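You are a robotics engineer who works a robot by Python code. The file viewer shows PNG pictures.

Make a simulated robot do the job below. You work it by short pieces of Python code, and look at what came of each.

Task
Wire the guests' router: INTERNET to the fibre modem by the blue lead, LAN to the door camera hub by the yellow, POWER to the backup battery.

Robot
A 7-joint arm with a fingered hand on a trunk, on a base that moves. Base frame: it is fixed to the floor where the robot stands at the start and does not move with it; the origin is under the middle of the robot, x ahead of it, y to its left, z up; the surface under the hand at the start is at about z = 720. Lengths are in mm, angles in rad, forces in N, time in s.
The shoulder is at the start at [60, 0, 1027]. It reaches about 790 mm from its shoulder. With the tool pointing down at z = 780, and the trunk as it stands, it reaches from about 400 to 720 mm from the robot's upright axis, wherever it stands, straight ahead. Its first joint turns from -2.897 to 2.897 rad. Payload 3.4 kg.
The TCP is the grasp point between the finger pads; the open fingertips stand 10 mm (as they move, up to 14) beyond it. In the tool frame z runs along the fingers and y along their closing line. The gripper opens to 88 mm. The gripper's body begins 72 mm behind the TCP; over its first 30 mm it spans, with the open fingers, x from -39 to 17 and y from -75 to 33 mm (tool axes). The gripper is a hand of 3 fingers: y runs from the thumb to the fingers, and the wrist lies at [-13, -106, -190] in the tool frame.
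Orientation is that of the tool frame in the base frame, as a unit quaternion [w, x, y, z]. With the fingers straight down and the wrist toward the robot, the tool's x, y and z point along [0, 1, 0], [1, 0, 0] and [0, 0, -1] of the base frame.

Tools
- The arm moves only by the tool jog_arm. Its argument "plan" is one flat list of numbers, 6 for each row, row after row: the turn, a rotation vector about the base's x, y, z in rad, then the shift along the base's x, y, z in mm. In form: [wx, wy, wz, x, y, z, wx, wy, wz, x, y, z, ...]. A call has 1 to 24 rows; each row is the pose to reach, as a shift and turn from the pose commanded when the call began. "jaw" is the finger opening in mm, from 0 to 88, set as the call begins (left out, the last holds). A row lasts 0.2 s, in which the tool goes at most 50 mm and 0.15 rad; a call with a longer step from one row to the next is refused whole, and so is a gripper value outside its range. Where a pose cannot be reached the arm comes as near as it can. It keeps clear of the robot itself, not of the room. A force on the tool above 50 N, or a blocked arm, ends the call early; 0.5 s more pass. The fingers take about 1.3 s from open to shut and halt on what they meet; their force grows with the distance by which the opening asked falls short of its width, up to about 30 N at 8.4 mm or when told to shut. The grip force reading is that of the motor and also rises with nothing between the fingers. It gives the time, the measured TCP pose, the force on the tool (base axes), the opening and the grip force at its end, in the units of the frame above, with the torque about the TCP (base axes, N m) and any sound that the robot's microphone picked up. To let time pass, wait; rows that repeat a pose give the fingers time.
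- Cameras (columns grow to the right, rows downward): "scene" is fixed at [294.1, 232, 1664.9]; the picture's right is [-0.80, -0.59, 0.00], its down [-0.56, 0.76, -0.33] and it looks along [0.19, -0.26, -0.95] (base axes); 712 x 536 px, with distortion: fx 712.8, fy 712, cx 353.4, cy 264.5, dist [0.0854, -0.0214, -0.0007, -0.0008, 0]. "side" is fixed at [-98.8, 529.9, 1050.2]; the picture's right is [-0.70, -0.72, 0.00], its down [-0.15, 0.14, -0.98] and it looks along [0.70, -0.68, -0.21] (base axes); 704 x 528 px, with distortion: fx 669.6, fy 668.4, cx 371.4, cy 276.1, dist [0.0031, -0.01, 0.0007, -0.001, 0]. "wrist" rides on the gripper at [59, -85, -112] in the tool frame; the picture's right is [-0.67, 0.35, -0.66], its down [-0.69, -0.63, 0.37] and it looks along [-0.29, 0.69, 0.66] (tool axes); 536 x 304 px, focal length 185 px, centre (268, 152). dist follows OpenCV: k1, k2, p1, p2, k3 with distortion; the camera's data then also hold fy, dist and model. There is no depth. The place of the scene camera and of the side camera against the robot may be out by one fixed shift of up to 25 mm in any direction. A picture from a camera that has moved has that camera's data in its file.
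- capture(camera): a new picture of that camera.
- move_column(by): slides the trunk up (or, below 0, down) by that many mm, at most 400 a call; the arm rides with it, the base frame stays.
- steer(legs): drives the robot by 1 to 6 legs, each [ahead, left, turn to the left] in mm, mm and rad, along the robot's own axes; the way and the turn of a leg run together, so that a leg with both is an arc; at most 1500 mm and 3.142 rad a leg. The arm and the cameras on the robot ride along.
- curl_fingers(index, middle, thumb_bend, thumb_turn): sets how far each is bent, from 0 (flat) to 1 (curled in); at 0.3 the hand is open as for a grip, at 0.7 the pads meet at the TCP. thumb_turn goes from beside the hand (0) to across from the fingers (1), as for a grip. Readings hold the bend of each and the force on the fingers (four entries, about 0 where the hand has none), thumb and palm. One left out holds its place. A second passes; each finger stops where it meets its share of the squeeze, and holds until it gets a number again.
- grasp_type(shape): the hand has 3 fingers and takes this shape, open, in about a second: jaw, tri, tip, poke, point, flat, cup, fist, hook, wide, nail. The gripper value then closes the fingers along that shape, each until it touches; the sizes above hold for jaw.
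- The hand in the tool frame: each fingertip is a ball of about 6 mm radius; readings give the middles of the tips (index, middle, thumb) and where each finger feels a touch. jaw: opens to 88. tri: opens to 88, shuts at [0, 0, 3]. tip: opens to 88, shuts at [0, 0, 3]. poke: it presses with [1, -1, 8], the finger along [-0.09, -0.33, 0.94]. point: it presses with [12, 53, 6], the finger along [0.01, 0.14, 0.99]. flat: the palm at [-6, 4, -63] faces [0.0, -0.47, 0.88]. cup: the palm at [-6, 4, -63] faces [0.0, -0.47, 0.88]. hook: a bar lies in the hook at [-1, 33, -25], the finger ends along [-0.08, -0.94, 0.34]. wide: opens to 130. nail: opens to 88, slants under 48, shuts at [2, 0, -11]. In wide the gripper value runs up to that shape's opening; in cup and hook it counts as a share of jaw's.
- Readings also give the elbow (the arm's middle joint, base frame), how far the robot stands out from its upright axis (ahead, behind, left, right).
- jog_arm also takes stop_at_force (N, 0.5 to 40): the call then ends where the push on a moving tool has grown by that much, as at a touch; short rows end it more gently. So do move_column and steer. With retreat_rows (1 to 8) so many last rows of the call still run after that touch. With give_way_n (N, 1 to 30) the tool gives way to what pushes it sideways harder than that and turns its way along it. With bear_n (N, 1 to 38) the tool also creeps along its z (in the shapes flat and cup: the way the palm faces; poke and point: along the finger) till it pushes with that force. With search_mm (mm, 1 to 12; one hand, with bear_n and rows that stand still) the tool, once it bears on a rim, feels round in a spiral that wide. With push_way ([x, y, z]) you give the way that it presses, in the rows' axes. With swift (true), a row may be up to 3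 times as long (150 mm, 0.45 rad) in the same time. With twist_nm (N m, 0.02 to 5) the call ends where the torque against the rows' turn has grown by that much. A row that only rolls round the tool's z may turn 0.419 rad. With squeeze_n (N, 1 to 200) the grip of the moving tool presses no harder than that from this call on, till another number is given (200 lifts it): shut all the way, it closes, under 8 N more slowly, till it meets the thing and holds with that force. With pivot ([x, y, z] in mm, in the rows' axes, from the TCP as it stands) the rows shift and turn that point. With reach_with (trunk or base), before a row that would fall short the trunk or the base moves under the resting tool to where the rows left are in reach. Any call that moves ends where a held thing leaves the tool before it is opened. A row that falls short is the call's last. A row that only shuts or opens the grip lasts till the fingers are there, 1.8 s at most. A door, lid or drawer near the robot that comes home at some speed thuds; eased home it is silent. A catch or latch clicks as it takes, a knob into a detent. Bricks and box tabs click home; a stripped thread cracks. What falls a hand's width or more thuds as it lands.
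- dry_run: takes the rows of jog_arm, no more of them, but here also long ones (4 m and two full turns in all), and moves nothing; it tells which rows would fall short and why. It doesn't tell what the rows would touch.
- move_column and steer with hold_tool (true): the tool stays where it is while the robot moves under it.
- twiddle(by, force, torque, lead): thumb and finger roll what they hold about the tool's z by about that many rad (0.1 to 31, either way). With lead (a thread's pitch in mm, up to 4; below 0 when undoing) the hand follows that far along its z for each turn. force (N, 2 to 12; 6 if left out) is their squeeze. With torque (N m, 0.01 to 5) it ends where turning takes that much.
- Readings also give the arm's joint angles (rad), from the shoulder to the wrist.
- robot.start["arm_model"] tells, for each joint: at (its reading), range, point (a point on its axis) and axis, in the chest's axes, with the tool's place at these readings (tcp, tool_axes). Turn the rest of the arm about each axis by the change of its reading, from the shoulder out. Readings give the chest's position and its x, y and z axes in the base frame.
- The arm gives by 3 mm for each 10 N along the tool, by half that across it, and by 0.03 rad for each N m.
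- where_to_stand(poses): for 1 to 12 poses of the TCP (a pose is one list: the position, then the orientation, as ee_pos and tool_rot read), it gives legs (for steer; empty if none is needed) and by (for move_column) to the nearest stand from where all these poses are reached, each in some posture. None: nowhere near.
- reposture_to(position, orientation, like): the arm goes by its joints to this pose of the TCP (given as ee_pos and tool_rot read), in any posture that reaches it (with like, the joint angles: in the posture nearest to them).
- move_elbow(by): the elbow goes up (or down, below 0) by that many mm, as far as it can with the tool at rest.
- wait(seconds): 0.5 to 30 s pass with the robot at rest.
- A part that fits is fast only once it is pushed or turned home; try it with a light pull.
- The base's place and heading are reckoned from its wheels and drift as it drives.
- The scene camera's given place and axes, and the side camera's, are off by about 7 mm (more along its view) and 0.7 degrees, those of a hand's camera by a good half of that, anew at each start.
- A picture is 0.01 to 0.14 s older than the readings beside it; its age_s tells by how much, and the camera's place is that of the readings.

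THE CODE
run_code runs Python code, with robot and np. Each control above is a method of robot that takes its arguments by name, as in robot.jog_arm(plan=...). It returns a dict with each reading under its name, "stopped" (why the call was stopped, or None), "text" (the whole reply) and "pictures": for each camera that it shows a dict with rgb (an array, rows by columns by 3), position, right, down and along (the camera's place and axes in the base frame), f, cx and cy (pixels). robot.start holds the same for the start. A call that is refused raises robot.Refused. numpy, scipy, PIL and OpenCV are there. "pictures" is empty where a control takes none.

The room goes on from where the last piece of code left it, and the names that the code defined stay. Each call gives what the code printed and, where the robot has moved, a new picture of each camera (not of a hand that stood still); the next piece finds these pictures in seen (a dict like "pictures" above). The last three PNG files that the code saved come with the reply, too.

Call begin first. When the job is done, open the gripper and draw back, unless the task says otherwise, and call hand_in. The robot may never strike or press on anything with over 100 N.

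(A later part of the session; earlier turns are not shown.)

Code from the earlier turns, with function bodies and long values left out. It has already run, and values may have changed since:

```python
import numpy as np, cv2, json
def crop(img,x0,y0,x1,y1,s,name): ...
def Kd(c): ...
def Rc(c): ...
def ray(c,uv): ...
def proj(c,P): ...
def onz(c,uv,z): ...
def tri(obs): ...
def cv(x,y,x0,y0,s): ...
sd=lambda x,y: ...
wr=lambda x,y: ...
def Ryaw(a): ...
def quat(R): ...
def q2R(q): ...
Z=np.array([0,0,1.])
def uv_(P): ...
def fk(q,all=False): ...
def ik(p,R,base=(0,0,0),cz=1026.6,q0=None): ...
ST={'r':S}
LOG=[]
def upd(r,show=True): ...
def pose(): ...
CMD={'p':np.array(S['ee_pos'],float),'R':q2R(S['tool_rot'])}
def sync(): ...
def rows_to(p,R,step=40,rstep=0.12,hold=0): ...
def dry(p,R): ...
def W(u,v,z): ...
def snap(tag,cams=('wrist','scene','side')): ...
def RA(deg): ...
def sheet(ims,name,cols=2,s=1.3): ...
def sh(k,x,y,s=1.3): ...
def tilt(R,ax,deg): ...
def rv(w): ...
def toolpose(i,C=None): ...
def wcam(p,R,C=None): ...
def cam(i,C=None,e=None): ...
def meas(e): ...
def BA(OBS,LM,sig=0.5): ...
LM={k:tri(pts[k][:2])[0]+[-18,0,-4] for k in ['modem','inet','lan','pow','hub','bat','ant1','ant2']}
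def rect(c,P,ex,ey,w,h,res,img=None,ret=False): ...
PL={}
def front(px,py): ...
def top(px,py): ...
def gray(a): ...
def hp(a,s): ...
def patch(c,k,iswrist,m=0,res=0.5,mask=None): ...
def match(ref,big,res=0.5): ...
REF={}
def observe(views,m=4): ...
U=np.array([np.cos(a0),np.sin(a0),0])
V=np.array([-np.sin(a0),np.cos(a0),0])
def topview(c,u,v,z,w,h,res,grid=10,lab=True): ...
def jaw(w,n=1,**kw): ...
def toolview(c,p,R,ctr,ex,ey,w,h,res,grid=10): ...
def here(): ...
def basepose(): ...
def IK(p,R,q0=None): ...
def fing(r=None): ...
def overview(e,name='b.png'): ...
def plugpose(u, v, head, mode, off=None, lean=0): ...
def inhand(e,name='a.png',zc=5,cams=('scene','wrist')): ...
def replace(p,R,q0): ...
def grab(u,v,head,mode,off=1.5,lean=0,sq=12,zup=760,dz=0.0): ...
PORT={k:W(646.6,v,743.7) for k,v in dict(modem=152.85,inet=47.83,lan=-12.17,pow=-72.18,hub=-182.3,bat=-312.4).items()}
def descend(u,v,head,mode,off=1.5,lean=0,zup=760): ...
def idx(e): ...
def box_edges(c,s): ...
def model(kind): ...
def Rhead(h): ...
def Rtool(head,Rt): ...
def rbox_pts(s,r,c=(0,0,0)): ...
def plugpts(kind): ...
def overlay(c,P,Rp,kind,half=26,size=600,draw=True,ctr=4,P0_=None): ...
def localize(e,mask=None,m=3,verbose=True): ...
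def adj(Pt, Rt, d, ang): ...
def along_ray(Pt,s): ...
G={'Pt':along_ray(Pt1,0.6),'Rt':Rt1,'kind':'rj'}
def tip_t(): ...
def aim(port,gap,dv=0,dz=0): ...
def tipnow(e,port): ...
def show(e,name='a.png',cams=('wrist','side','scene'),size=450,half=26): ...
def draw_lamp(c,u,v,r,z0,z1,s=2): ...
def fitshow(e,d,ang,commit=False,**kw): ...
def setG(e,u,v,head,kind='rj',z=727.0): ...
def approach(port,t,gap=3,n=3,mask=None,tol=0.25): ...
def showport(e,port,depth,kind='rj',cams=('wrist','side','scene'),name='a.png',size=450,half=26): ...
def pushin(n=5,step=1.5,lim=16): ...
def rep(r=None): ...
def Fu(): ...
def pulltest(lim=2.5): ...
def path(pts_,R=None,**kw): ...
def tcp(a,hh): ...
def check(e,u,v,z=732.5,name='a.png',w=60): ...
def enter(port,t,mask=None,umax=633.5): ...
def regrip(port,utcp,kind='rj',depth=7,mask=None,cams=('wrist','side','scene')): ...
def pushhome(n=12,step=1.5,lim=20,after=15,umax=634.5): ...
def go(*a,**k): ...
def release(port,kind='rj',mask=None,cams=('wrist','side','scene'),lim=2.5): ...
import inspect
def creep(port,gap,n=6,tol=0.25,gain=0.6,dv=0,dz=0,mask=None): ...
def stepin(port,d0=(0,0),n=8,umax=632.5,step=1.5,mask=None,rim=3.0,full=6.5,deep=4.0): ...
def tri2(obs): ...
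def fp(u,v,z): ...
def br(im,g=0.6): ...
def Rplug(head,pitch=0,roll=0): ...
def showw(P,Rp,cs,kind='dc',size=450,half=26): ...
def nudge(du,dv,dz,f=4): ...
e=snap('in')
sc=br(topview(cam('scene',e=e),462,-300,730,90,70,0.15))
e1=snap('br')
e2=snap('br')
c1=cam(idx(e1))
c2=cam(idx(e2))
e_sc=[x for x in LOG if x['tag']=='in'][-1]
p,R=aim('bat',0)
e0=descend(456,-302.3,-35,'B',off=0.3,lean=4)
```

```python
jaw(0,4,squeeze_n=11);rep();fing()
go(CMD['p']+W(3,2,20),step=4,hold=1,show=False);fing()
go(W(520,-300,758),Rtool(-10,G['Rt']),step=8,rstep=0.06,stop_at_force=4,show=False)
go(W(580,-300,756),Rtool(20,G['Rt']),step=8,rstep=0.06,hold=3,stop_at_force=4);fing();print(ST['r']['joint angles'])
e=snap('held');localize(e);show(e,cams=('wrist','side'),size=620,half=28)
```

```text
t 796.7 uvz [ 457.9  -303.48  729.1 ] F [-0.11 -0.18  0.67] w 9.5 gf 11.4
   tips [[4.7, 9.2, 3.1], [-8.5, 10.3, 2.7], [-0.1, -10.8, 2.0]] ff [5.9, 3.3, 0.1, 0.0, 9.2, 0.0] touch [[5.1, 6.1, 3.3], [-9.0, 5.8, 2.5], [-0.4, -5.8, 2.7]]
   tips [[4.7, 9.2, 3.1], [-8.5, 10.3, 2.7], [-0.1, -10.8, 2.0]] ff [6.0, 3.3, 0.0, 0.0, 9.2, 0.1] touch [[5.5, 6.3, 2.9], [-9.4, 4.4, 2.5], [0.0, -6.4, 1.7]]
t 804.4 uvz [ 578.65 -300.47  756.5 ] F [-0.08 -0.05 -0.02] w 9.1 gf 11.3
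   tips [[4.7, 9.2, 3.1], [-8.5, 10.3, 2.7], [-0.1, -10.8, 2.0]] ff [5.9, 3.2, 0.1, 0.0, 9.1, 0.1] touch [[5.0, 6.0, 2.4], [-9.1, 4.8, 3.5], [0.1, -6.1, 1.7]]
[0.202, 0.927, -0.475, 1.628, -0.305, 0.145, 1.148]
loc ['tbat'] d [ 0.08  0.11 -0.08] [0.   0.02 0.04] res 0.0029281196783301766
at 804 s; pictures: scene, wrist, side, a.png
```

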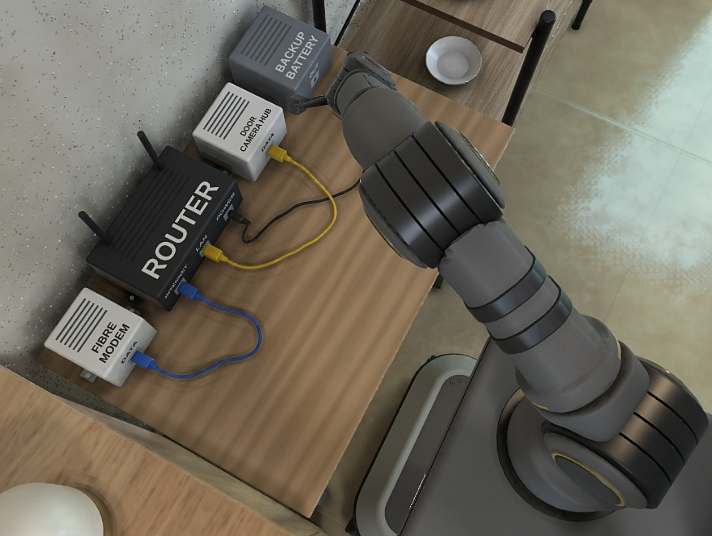

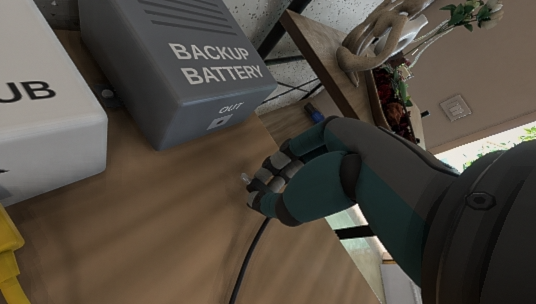

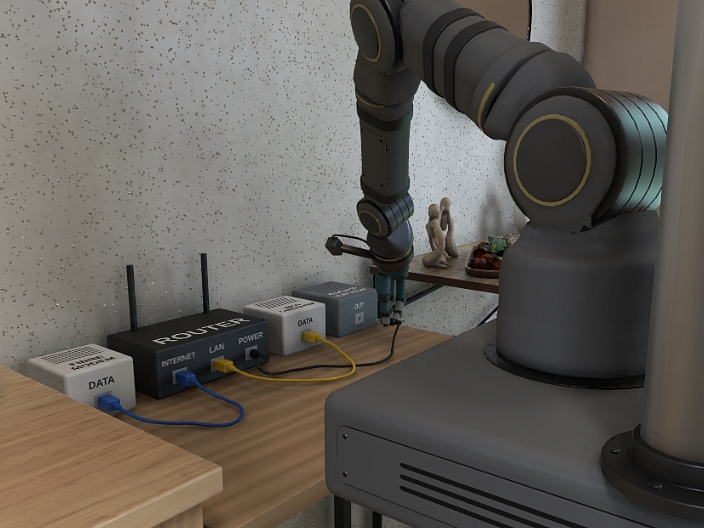

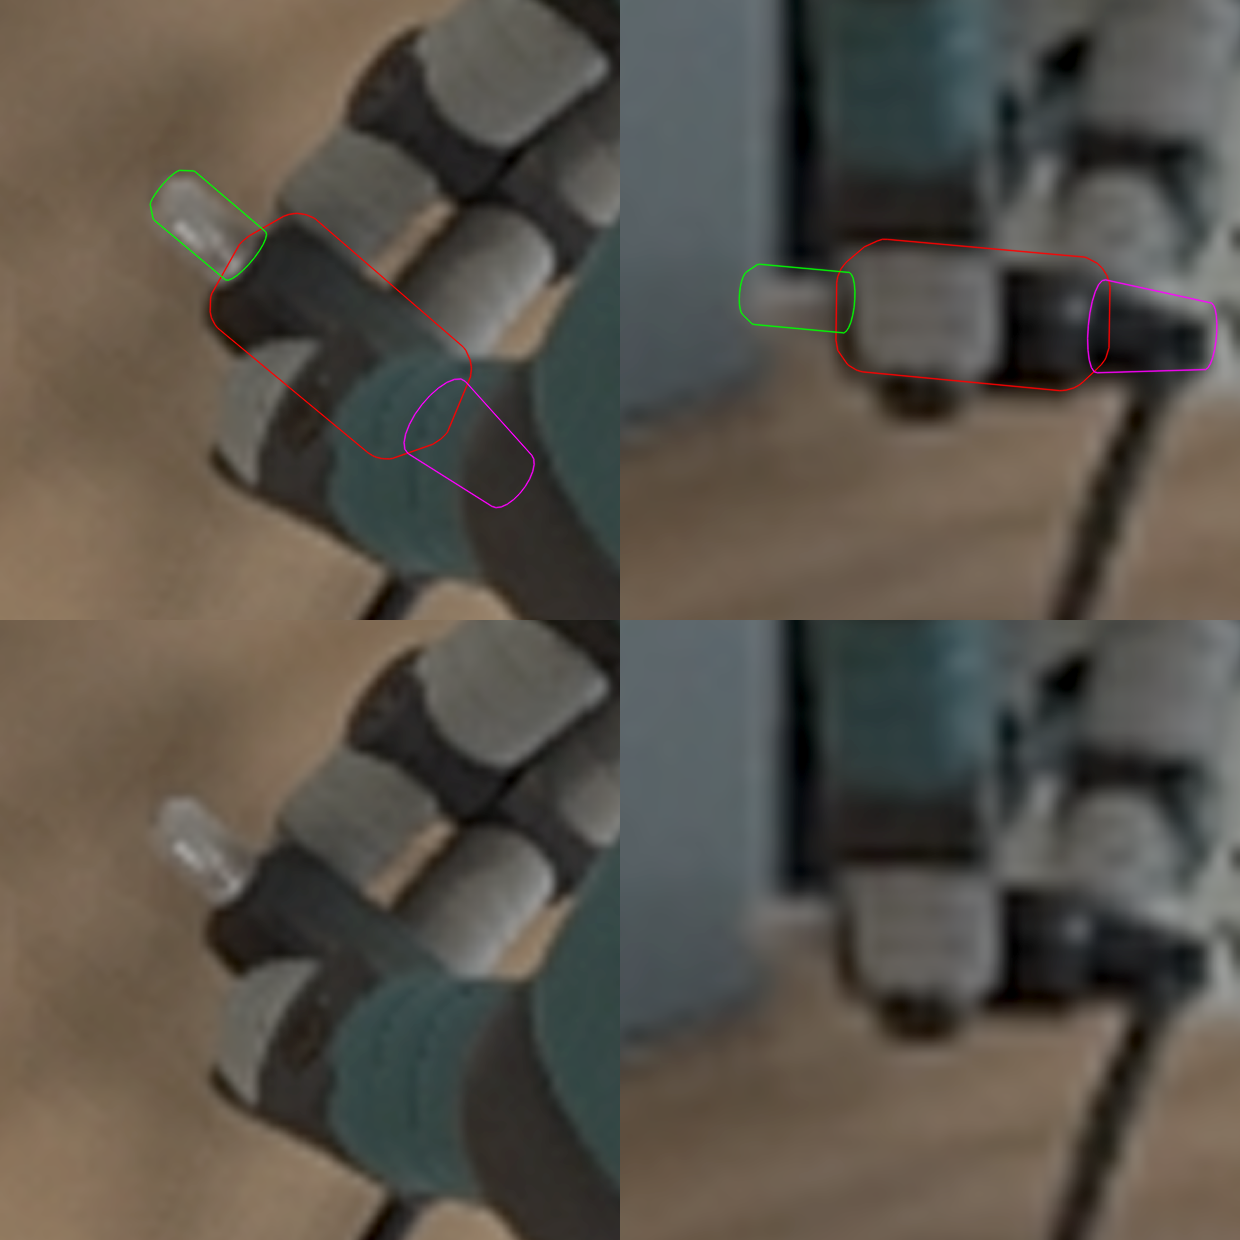

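```python
fitshow(e,[-0.2,-0.1,-1.0],[0,0,-0.5],True,cams=('wrist','side'),size=620,half=28)
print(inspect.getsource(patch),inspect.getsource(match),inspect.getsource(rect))
print({k:(uv_(LM[k]),PL[k][2:] if len(PL[k])>2 else None) for k in LM if k in('bat','tbat','b1','h1','pow')},list(REF))
def faceview(c,port,w=40,h=40,res=0.08):
    o=br(rect(c,PORT[port]+4*Z,-V,-Z,w,h,res));H_,W_=o.shape[:2];o=np.ascontiguousarray(o)
    cv2.circle(o,(int(round((W_-1)/2*16)),int(round(((H_-1)/2+4/res)*16))),int(3.4/res*16),(255,0,0),1,cv2.LINE_AA,4);return o
sheet([faceview(cam(idx(e)),'bat'),faceview(cam('side',e=e),'bat'),faceview(cam('scene',e=e),'bat')],'b.png',3,1)
```

```text
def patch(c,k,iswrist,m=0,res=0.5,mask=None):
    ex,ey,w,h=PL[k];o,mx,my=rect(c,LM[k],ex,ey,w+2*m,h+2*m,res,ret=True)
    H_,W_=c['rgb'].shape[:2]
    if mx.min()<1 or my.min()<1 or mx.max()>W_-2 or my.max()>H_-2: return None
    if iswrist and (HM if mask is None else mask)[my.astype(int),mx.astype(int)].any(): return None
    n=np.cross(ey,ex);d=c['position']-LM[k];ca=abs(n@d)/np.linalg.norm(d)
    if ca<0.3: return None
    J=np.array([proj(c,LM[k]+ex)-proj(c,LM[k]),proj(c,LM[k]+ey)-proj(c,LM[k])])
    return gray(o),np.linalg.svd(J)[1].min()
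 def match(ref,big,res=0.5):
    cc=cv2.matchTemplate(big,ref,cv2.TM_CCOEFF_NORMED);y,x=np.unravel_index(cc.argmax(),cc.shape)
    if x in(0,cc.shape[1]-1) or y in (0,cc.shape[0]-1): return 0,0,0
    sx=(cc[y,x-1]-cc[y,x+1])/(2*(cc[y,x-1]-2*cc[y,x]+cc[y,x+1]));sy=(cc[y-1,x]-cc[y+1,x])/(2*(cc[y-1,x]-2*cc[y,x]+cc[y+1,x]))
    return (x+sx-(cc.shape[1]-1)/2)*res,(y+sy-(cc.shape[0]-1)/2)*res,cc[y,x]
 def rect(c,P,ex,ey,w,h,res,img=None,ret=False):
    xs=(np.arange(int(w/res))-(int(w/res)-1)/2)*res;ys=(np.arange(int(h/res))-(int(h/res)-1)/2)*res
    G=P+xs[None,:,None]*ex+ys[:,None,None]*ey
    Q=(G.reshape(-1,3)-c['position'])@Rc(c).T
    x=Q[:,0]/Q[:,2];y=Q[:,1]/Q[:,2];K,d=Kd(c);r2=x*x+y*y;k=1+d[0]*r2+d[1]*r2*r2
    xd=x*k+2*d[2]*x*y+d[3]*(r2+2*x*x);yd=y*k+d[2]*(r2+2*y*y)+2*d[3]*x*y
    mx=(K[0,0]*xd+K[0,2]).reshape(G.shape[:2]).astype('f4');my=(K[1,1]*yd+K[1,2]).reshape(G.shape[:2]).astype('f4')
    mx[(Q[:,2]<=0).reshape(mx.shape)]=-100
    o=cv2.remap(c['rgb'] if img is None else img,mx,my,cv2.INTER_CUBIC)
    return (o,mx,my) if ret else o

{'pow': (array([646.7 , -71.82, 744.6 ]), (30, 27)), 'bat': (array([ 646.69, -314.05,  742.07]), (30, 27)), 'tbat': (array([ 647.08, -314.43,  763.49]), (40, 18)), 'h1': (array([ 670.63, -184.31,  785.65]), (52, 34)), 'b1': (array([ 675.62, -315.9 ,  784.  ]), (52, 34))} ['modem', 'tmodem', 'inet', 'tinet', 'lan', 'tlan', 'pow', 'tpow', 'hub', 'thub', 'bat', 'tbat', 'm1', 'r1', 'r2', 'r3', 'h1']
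at 804 s; pictures: a.png, b.png
```

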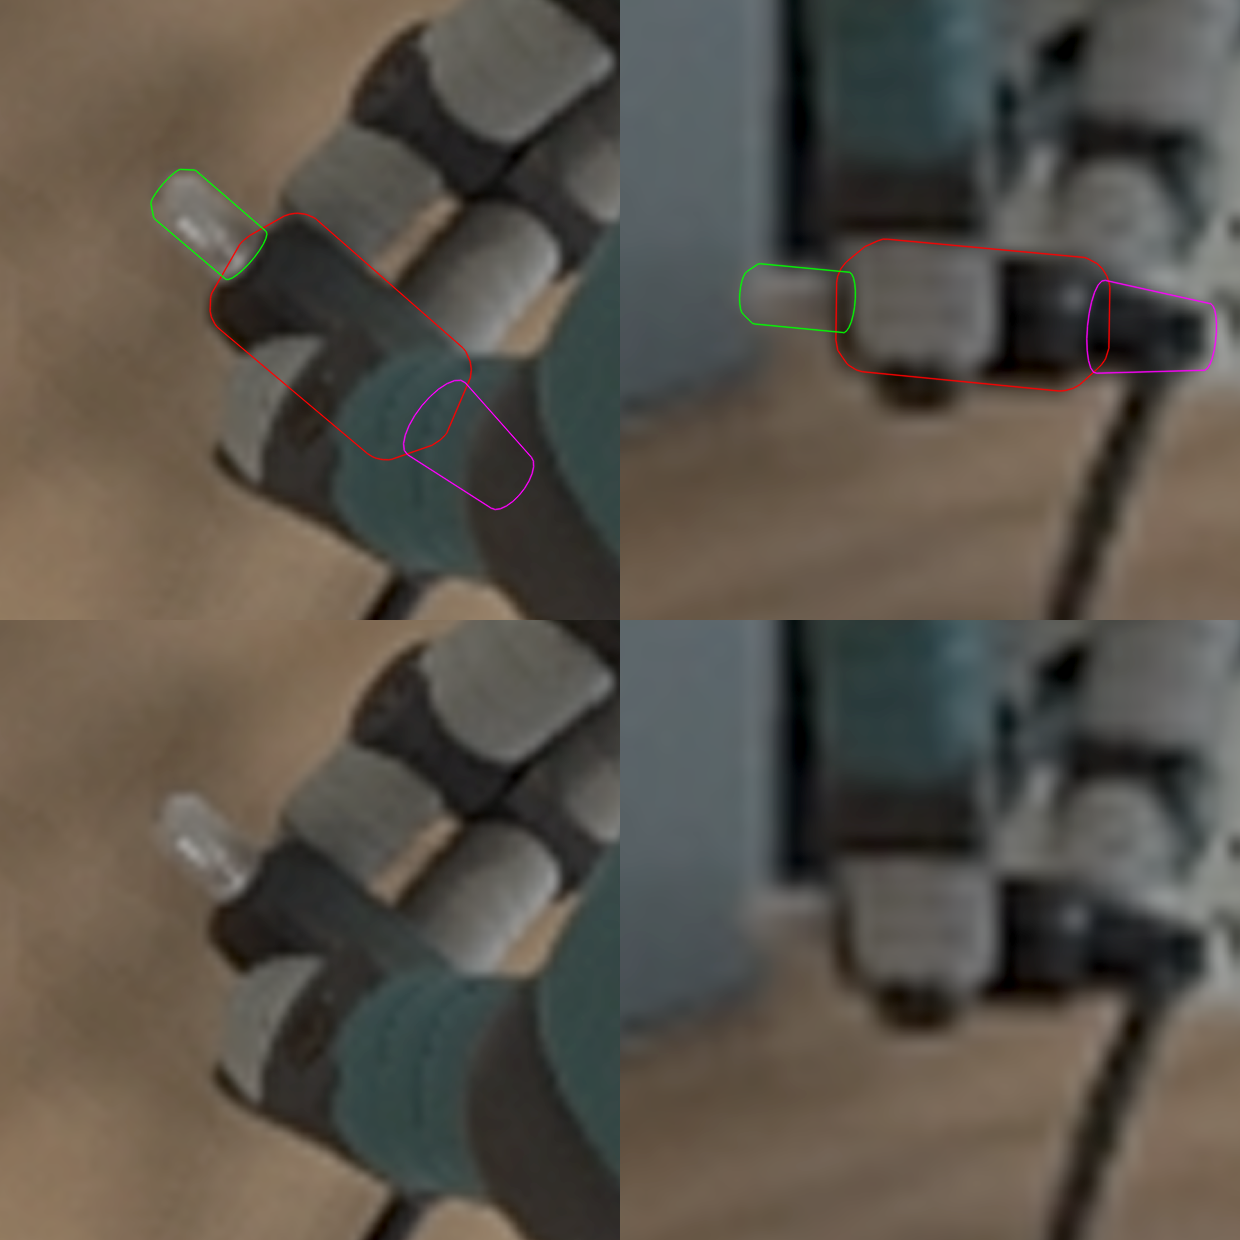

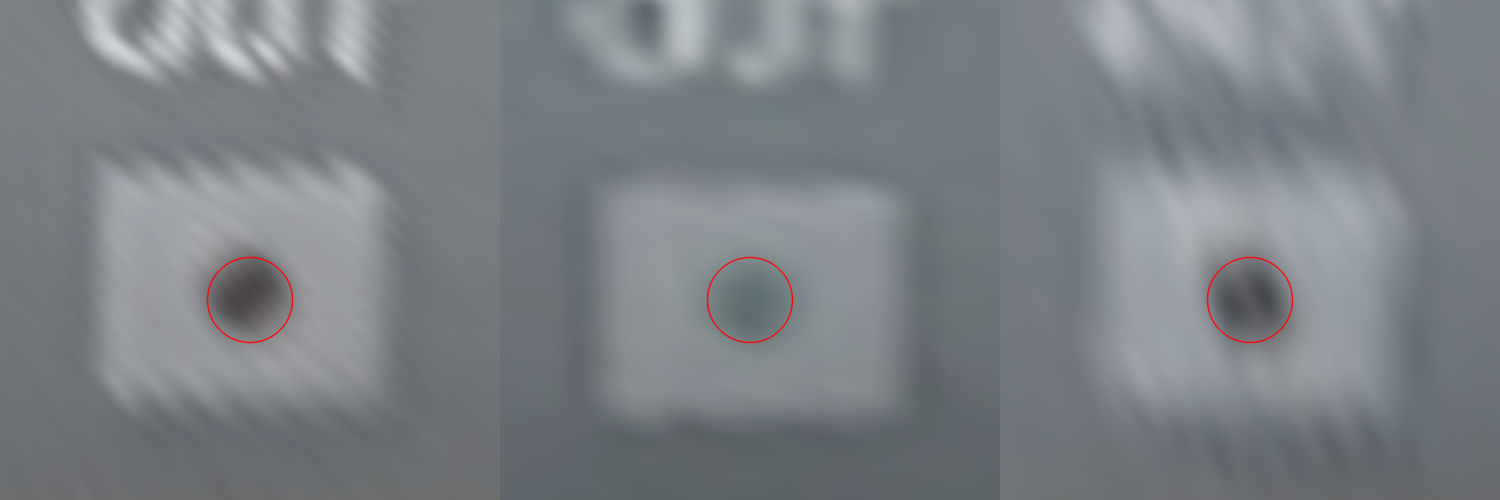

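```python
G['Pt'],G['Rt']=adj(G['Pt'],G['Rt'],[0,0,0],[0,0.7,0])
for z in (783,784,785,786,787):
    LM['b1']=W(675.6,-315.9,z)
    a=patch(cam(idx(e)),'b1',True,0);b=patch(cam('scene',e=e),'b1',False,4)
    print(z,None if a is None else match(cv2.GaussianBlur(a[0],(0,0),1.5),cv2.GaussianBlur(b[0],(0,0),1.0)))
eb=e
p,R=aim('bat',24)
go(p+4*Z-6*U,R,step=6,rstep=0.06,show=False,stop_at_force=4)
go(p,R,step=4,hold=3,stop_at_force=4);fing();print(ST['r']['joint angles'])
e=snap('pre');localize(e);t=tipnow(e,'bat');show(e,cams=('wrist','side'),size=620)
```

```text
783 (np.float64(-2.2436739206314087), np.float64(1.536821361631155), np.float32(0.89563984))
784 (np.float64(-1.6498809456825256), np.float64(1.0621265210211277), np.float32(0.9373923))
785 (np.float64(-0.9863615576177835), np.float64(0.5782143548130989), np.float32(0.9666302))
786 (np.float64(-0.30955298244953156), np.float64(0.12238709628582001), np.float32(0.97143257))
787 (np.float64(0.3964044451713562), np.float64(-0.31525668501853943), np.float32(0.9745768))
t 807.3 uvz [ 601.77 -313.23  749.6 ] F [ 0.07  0.06 -0.1 ] w 9.8 gf 11.4
   tips [[4.7, 9.2, 3.1], [-8.5, 10.3, 2.7], [-0.1, -10.8, 2.0]] ff [6.2, 3.1, 0.0, 0.0, 9.6, 0.0] touch [[4.9, 5.9, 2.5], [-9.5, 5.4, 2.5], [0.4, -5.8, 1.5]]
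[0.126, 1.117, -0.578, 1.342, -0.152, 0.461, 1.407]
no landmarks
tip-port uvz [-25.36  -0.31   1.48] rpy deg [-0.14 -0.03  0.11]
at 807 s; pictures: scene, wrist, side, a.png
```

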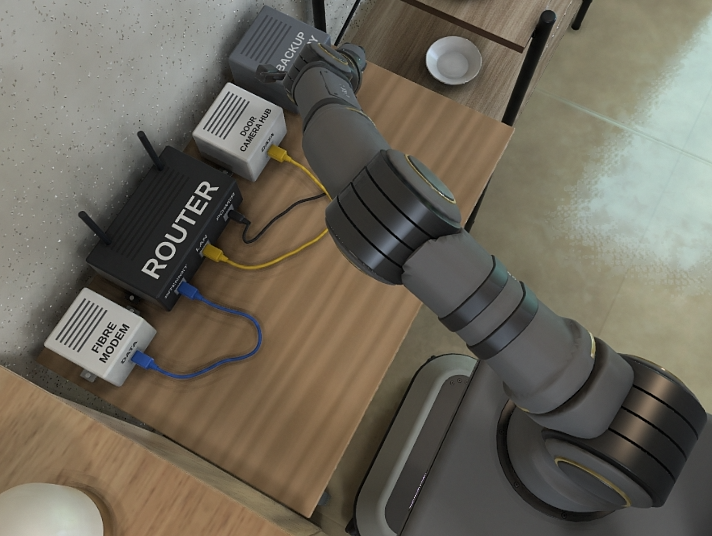

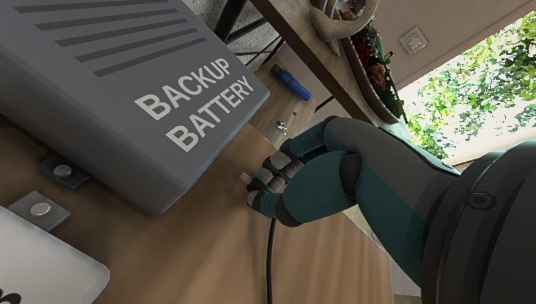

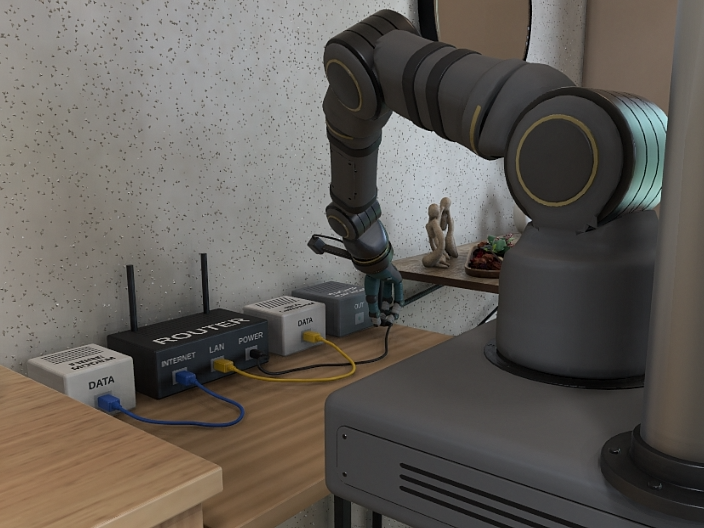

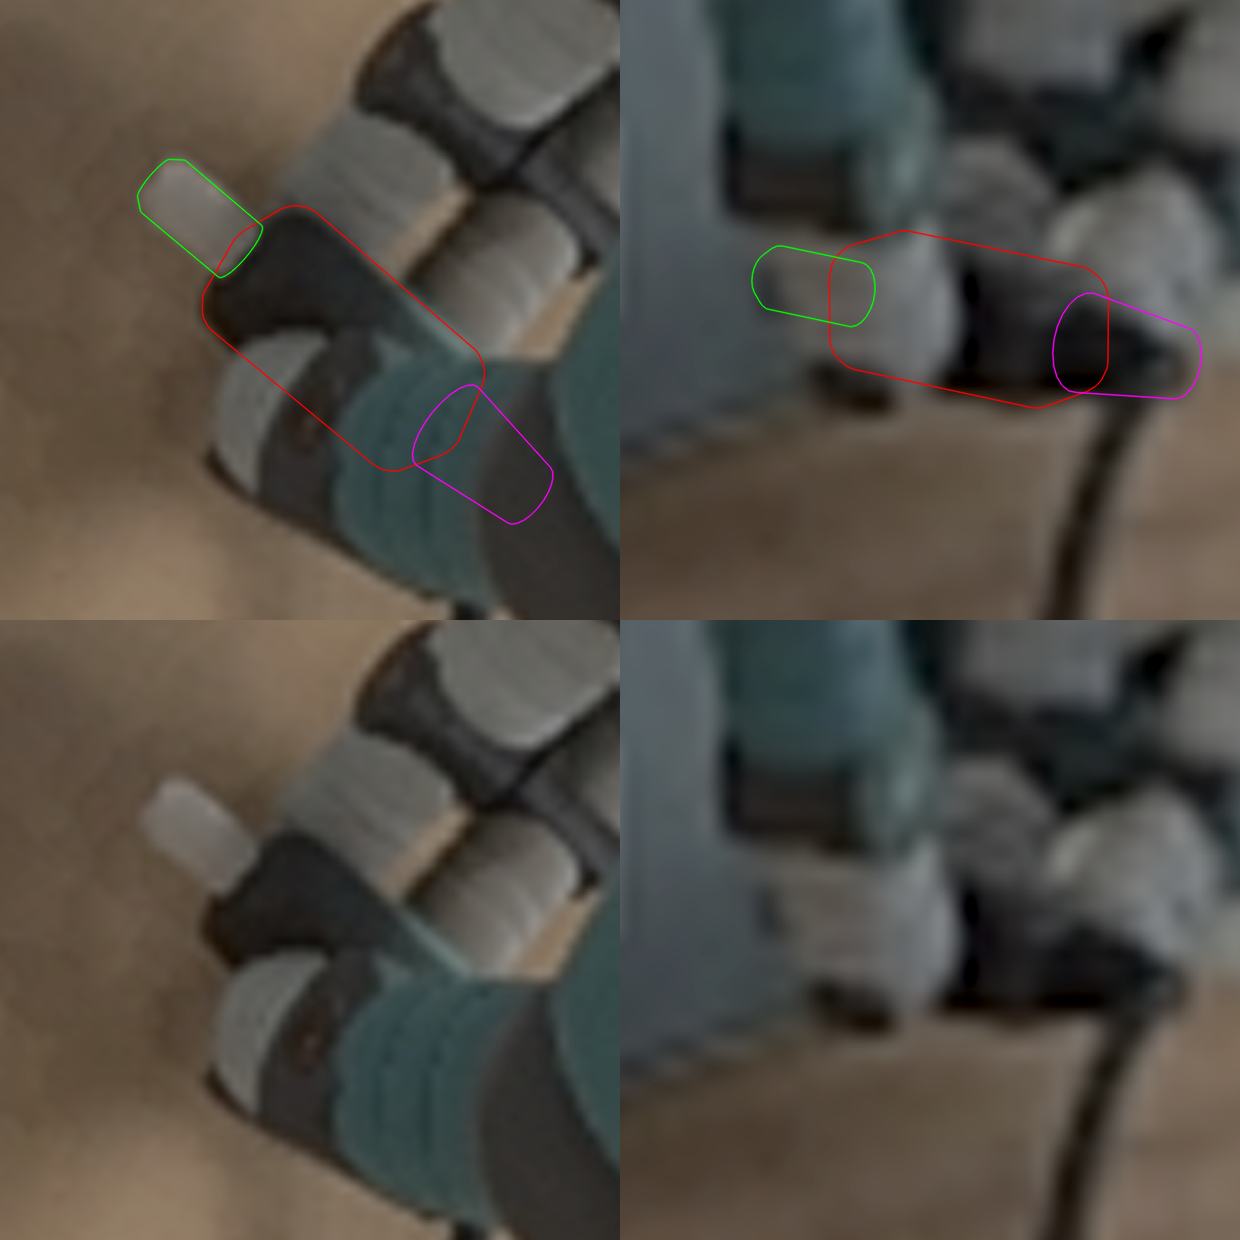

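```python
LM['b1']=W(675.6,-315.9,786.1)
REF['b1']=cv2.GaussianBlur(patch(cam(idx(eb)),'b1',True,0)[0],(0,0),1.5)
localize(e);t=tipnow(e,'bat')
t=creep('bat',2.5,n=4,tol=0.35,gain=0.7)
e=snap('pre');localize(e);t=tipnow(e,'bat');print('cmd-meas',uv_(CMD['p']-e['p']));show(e,cams=('wrist','side'),size=620)
```

```text
loc ['b1'] d [ 0.35  0.24 -0.15] [-0.03  0.1   0.08] res 0.0056241129649095
tip-port uvz [-25.01  -0.07   1.32] rpy deg [-0.14 -0.02  0.11]
tip-port uvz [-25.01  -0.07   1.32] rpy deg [-0.14 -0.02  0.11]
   cmd-meas [ 0.57  0.72 -1.85]
tip-port uvz [-3.42  0.53 -0.82] rpy deg [-0.12 -0.01  0.1 ]
   cmd-meas [ 0.57 -0.08 -0.38]
tip-port uvz [-2.89 -0.05 -0.01] rpy deg [-0.12 -0.01  0.12]
   cmd-meas [ 1.04  0.8  -0.6 ]
loc ['b1'] d [ 0.05  0.32 -0.36] [-0.04  0.08  0.07] res 0.00500869590158004
tip-port uvz [-2.89 -0.05 -0.01] rpy deg [-0.12 -0.01  0.12]
cmd-meas [ 1.04  0.8  -0.6 ]
at 810 s; pictures: scene, wrist, side, a.png
```

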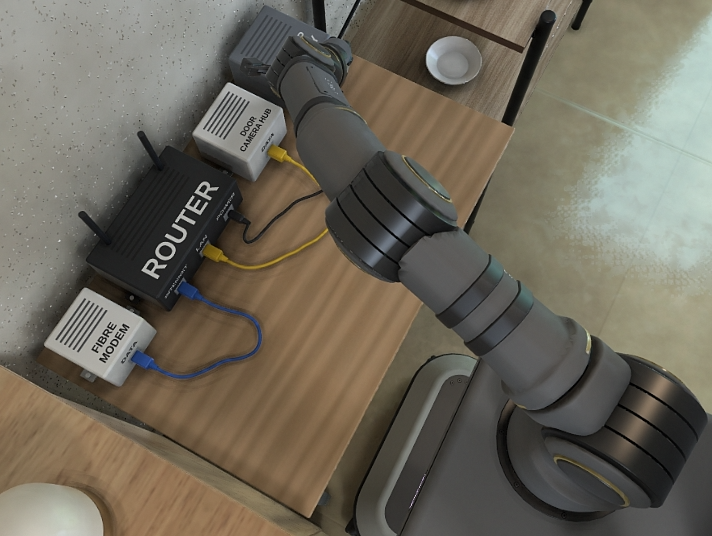

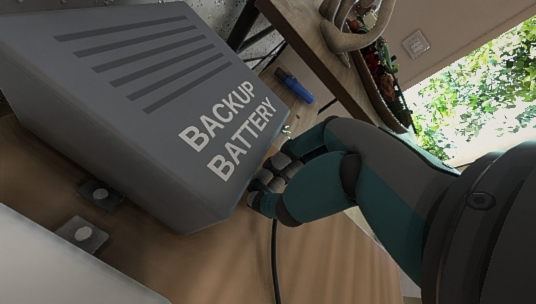

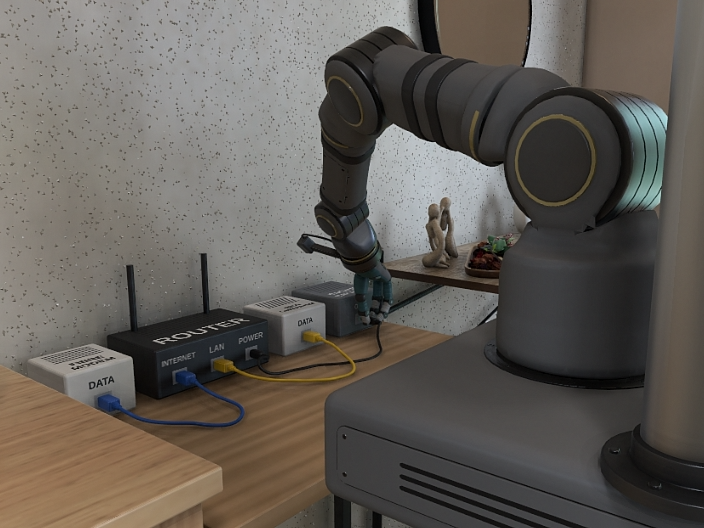

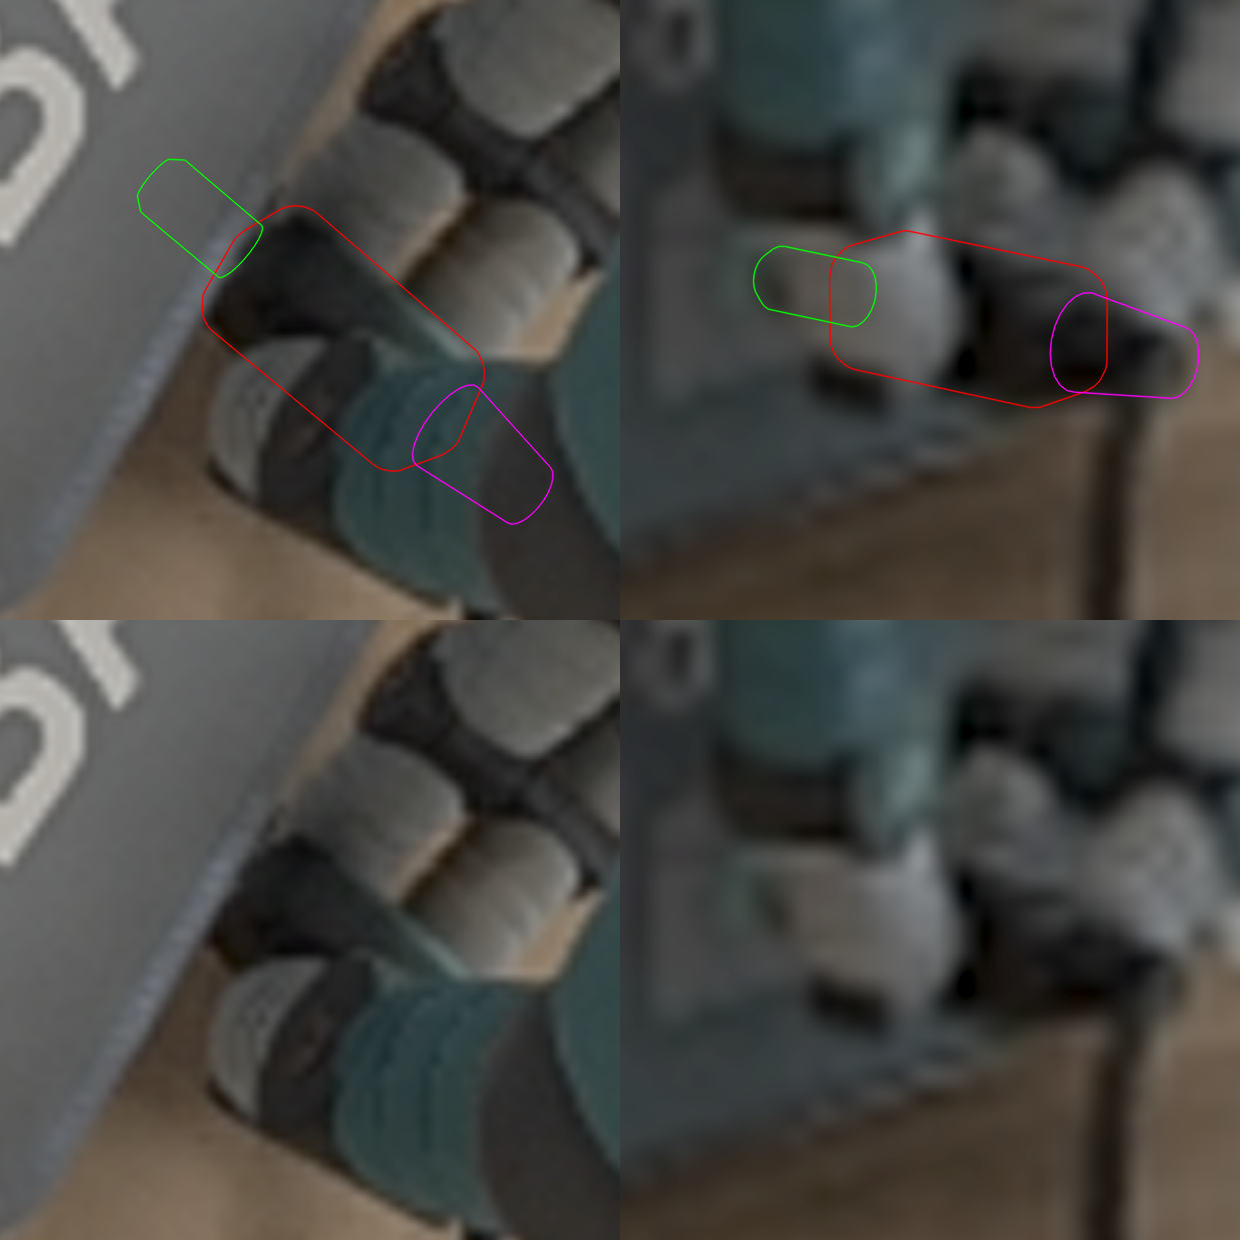

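```python
t0=t.copy();p0=e['p'].copy()
tt=t.copy()
for k in range(11):
    tt,F=nudge(1.3,float(np.clip(-0.3*tt[1],-0.3,0.3)),float(np.clip(-0.3*tt[2],-0.3,0.3)))
    if -F[0]>(3 if tt[0]<2.5 else 6.3) or here()[0]>633.3: break
fing()
e=snap('in');localize(e);t=tipnow(e,'bat');show(e)
```

```text
tip [-0.69  0.57 -0.61] F [-0.21  0.1   0.04] cmd-meas [ 0.14  0.2  -0.  ] u 626.0 
  tip [1.35 1.5  0.49] F [-0.05 -0.05 -0.54] cmd-meas [-0.6  -0.91 -0.92] u 628.1 
  tip [0.3  1.24 0.29] F [-0.43  0.34 -0.6 ] cmd-meas [ 1.74 -0.95 -0.87] u 627.0 
  tip [ 1.59 -0.44 -0.41] F [-1.3   0.28  0.26] cmd-meas [ 1.75  0.44 -0.26] u 628.3 
  tip [ 2.86 -0.01 -0.31] F [-3.02  0.6  -0.12] cmd-meas [ 1.79  0.13 -0.23] u 629.6 
  tip [ 3.3  -0.47 -0.51] F [-3.04  0.46  0.31] cmd-meas [2.64 0.6  0.06] u 630.0 
  tip [ 4.39 -0.62  0.09] F [-4.03 -0.44 -0.12] cmd-meas [ 2.85  0.89 -0.39] u 631.1 
  tip [ 5.47 -0.86  0.39] F [-6.03  0.07 -0.05] cmd-meas [ 3.08  1.31 -0.72] u 632.2 
  tip [ 5.18 -0.01  0.79] F [-7.53 -0.58 -0.56] cmd-meas [ 4.67  0.73 -1.23] u 631.9 
   tips [[4.5, 9.6, 2.8], [-11.1, 8.3, 3.1], [-0.7, -11.6, 2.1]] ff [5.9, 3.8, 0.0, 0.0, 10.1, 0.0] touch [[4.5, 4.5, 3.3], [-9.8, 5.1, 2.8], [-1.5, -7.3, 2.2]]
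no landmarks
tip-port uvz [ 5.26 -1.15  1.04] rpy deg [-0.19  0.19 -0.01]
at 819 s; pictures: scene, wrist, side, a.png
```

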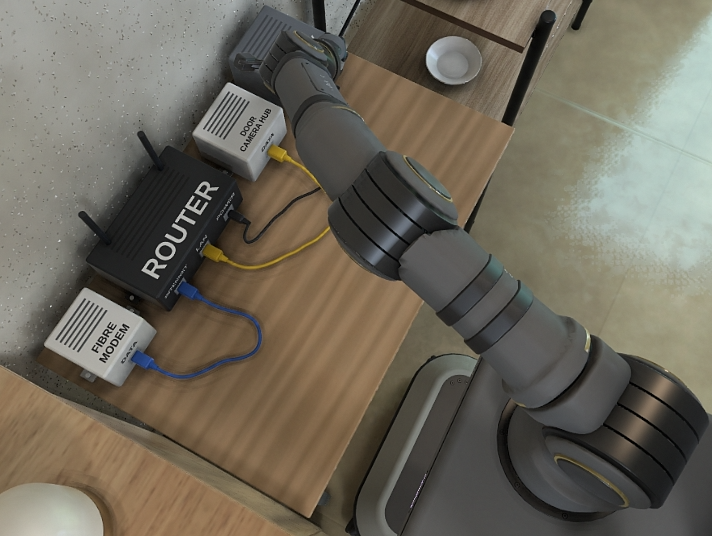

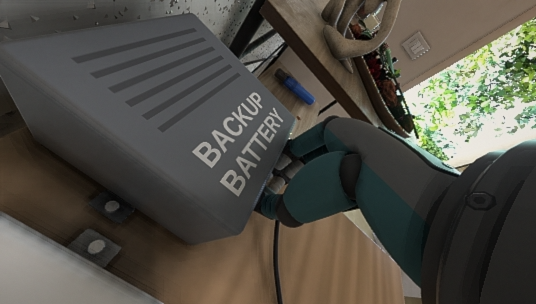

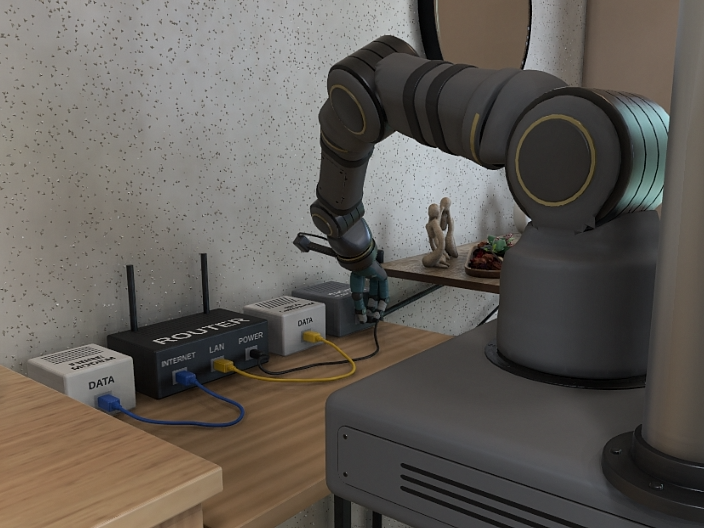

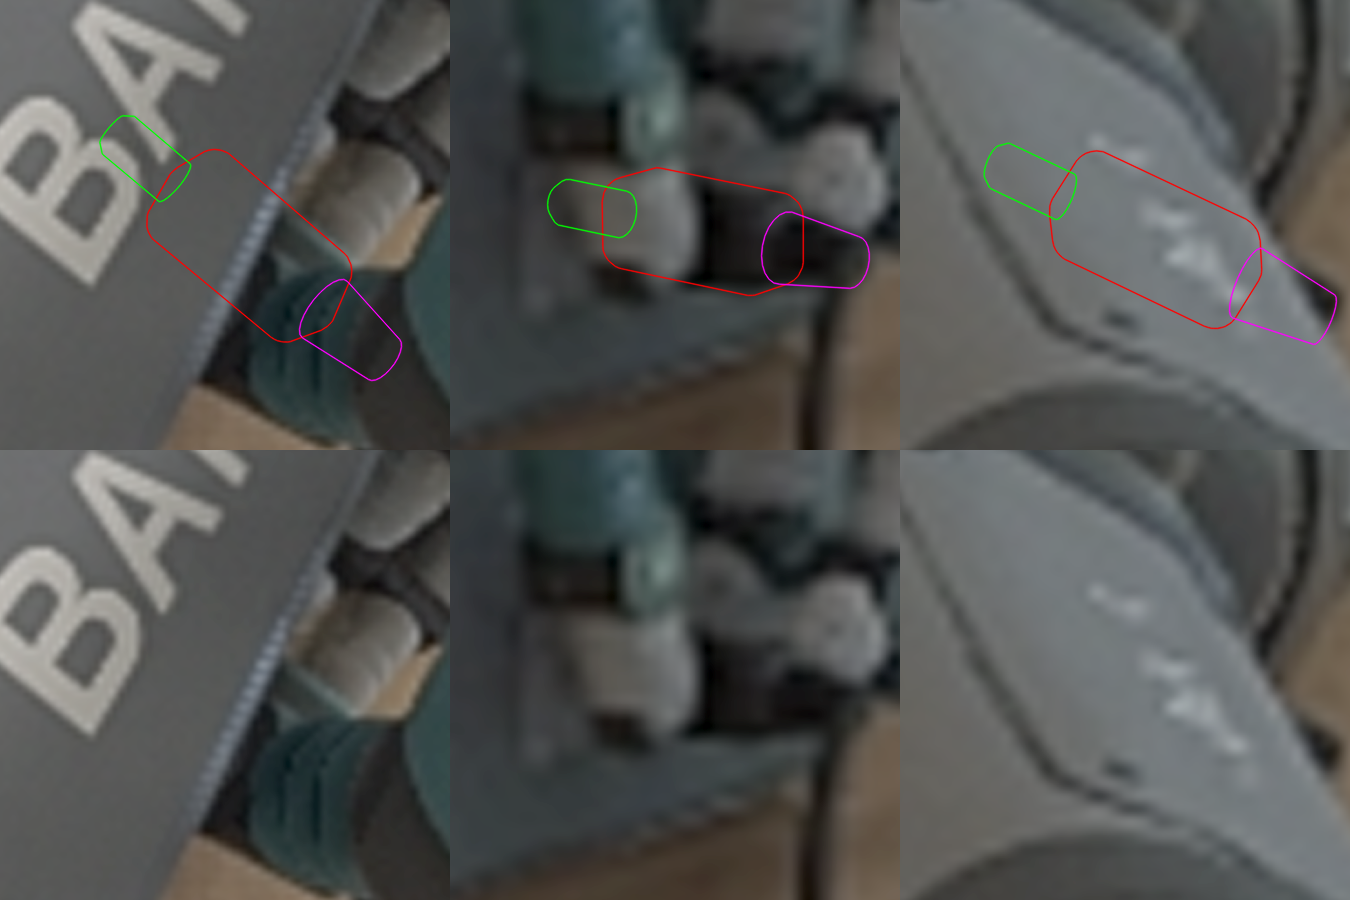

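```python
for k in range(4):
    tt,F=nudge(1.0,0,-0.15)
    if -F[0]>9.5 or here()[0]>633.5: break
fing()
e=regrip('bat',626.5,kind='dc',depth=5.5,cams=('wrist','side'))
```

```text
tip [5.09 0.1  0.79] F [-8.43  0.08  0.07] cmd-meas [ 5.75  0.61 -1.38] u 631.8 
  tip [5.42 0.26 0.69] F [-9.05 -0.37  0.72] cmd-meas [ 6.43  0.46 -1.43] u 632.1 
  tip [ 7.9  -0.07  0.99] F [-9.61  0.6   0.02] cmd-meas [ 4.95  0.79 -1.88] u 634.6 
   tips [[4.5, 9.6, 2.8], [-11.1, 8.3, 3.1], [-0.7, -11.6, 2.1]] ff [5.7, 3.3, 0.0, 0.0, 9.7, 0.0] touch [[3.9, 4.8, 2.6], [-10.3, 5.3, 3.0], [-1.1, -6.3, 1.8]]
t 829.8 uvz [ 626.04 -312.82  747.4 ] F [-0.18  0.15 -0.26] w 20.9 gf 0.1
loc ['b1'] d [-0.26  0.04 -0.04] [-0.   -0.03  0.  ] res 0.002869741904959256
tcp-port [-21.11  -0.66   3.94]
at 830 s; pictures: scene, wrist, side, a.png
```

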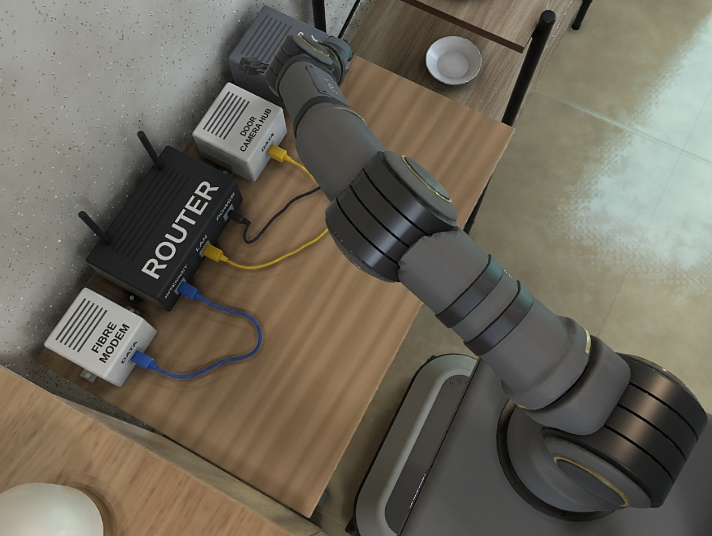

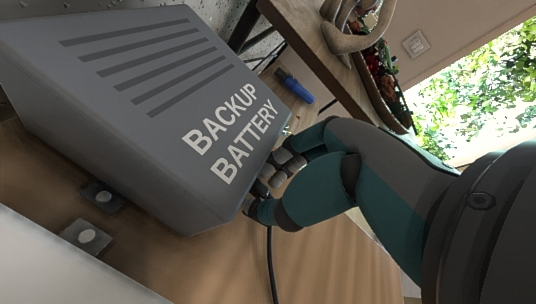

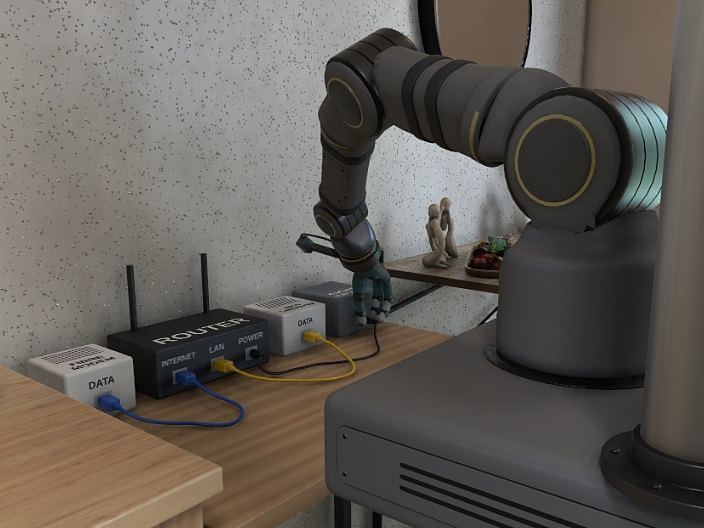

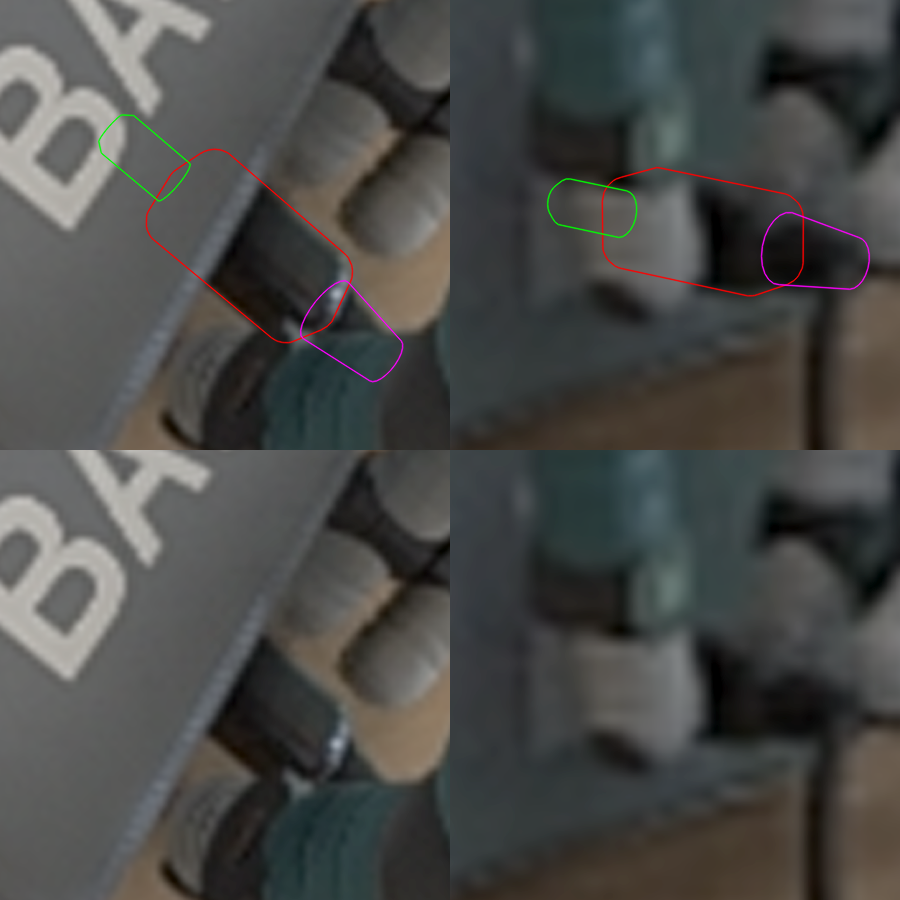

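```python
go(CMD['p']+W(0,0.7,-1.7),hold=2)
jaw(0,4,squeeze_n=16);rep();fing()
s=pushhome(n=14,lim=18);print('snapped',s)
e=snap('in');localize(e);print('tcp-port',uv_(toolpose(idx(e))[0]-PORT['bat']));showport(e,'bat',9.5,'dc',cams=('wrist','side'))
```

```text
t 830.6 uvz [ 626.02 -310.7   746.9 ] F [-0.17 -0.03 -0.25] w 20.9 gf 0.1
t 832.7 uvz [ 625.71 -312.27  746.2 ] F [-0.55 -0.3  -0.08] w 6.5 gf 13.2
   tips [[6.0, 10.3, 4.1], [-8.9, 10.0, 2.7], [0.1, -8.7, 2.7]] ff [9.2, 3.5, 0.1, 0.1, 11.9, 0.0] touch [[6.8, 6.9, 4.1], [-6.7, 7.6, 2.2], [-0.2, -5.2, 2.4]]
t 833.7 uvz [ 625.55 -313.46  745.9 ] F [-3.96 -1.17  0.73] w 6.4 gf 16.4
t 834.7 uvz [ 625.78 -314.    746.1 ] F [-6.12 -1.48  0.07] w 6.8 gf 15.8
t 835.7 uvz [ 626.26 -314.16  745.6 ] F [-8.03 -1.87  0.4 ] w 6.2 gf 16.9
t 836.7 uvz [ 626.72 -314.53  746.  ] F [-10.94  -1.57   0.  ] w 6.2 gf 15.7
t 837.7 uvz [ 627.09 -314.78  747.2 ] F [-12.72  -1.2    0.17] w 6.6 gf 16.4
t 838.7 uvz [ 627.45 -315.13  746.7 ] F [-15.76   0.34   0.06] w 6.6 gf 15.9
t 839.8 uvz [ 630.23 -314.69  745.5 ] F [-15.5   -1.28  -0.47] w 6.7 gf 16.0
t 840.8 uvz [ 630.64 -313.84  746.4 ] F [-14.1   -0.74  -0.06] w 6.3 gf 16.0
t 841.8 uvz [ 630.93 -313.98  746.4 ] F [-17.4   -0.44   0.49] w 6.2 gf 16.4
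t 842.8 uvz [ 633.43 -314.91  746.2 ] F [-14.5    1.75   0.97] w 6.7 gf 15.9 heard: snap
t 843.9 uvz [ 633.67 -314.64  746.1 ] F [-16.61   0.67   2.03] w 6.7 gf 15.9
   tips [[5.4, 9.4, 3.4], [-9.9, 10.6, 2.9], [-1.3, -9.9, 2.5]] ff [12.7, 4.7, 0.0, 0.1, 17.2, 0.0] touch [[5.2, 4.9, 2.6], [-10.6, 6.3, 1.7], [-0.8, -5.9, 1.4]]
snapped True
no landmarks
tcp-port [-13.17  -1.58   1.87]
at 844 s; pictures: scene, wrist, side, a.png
```

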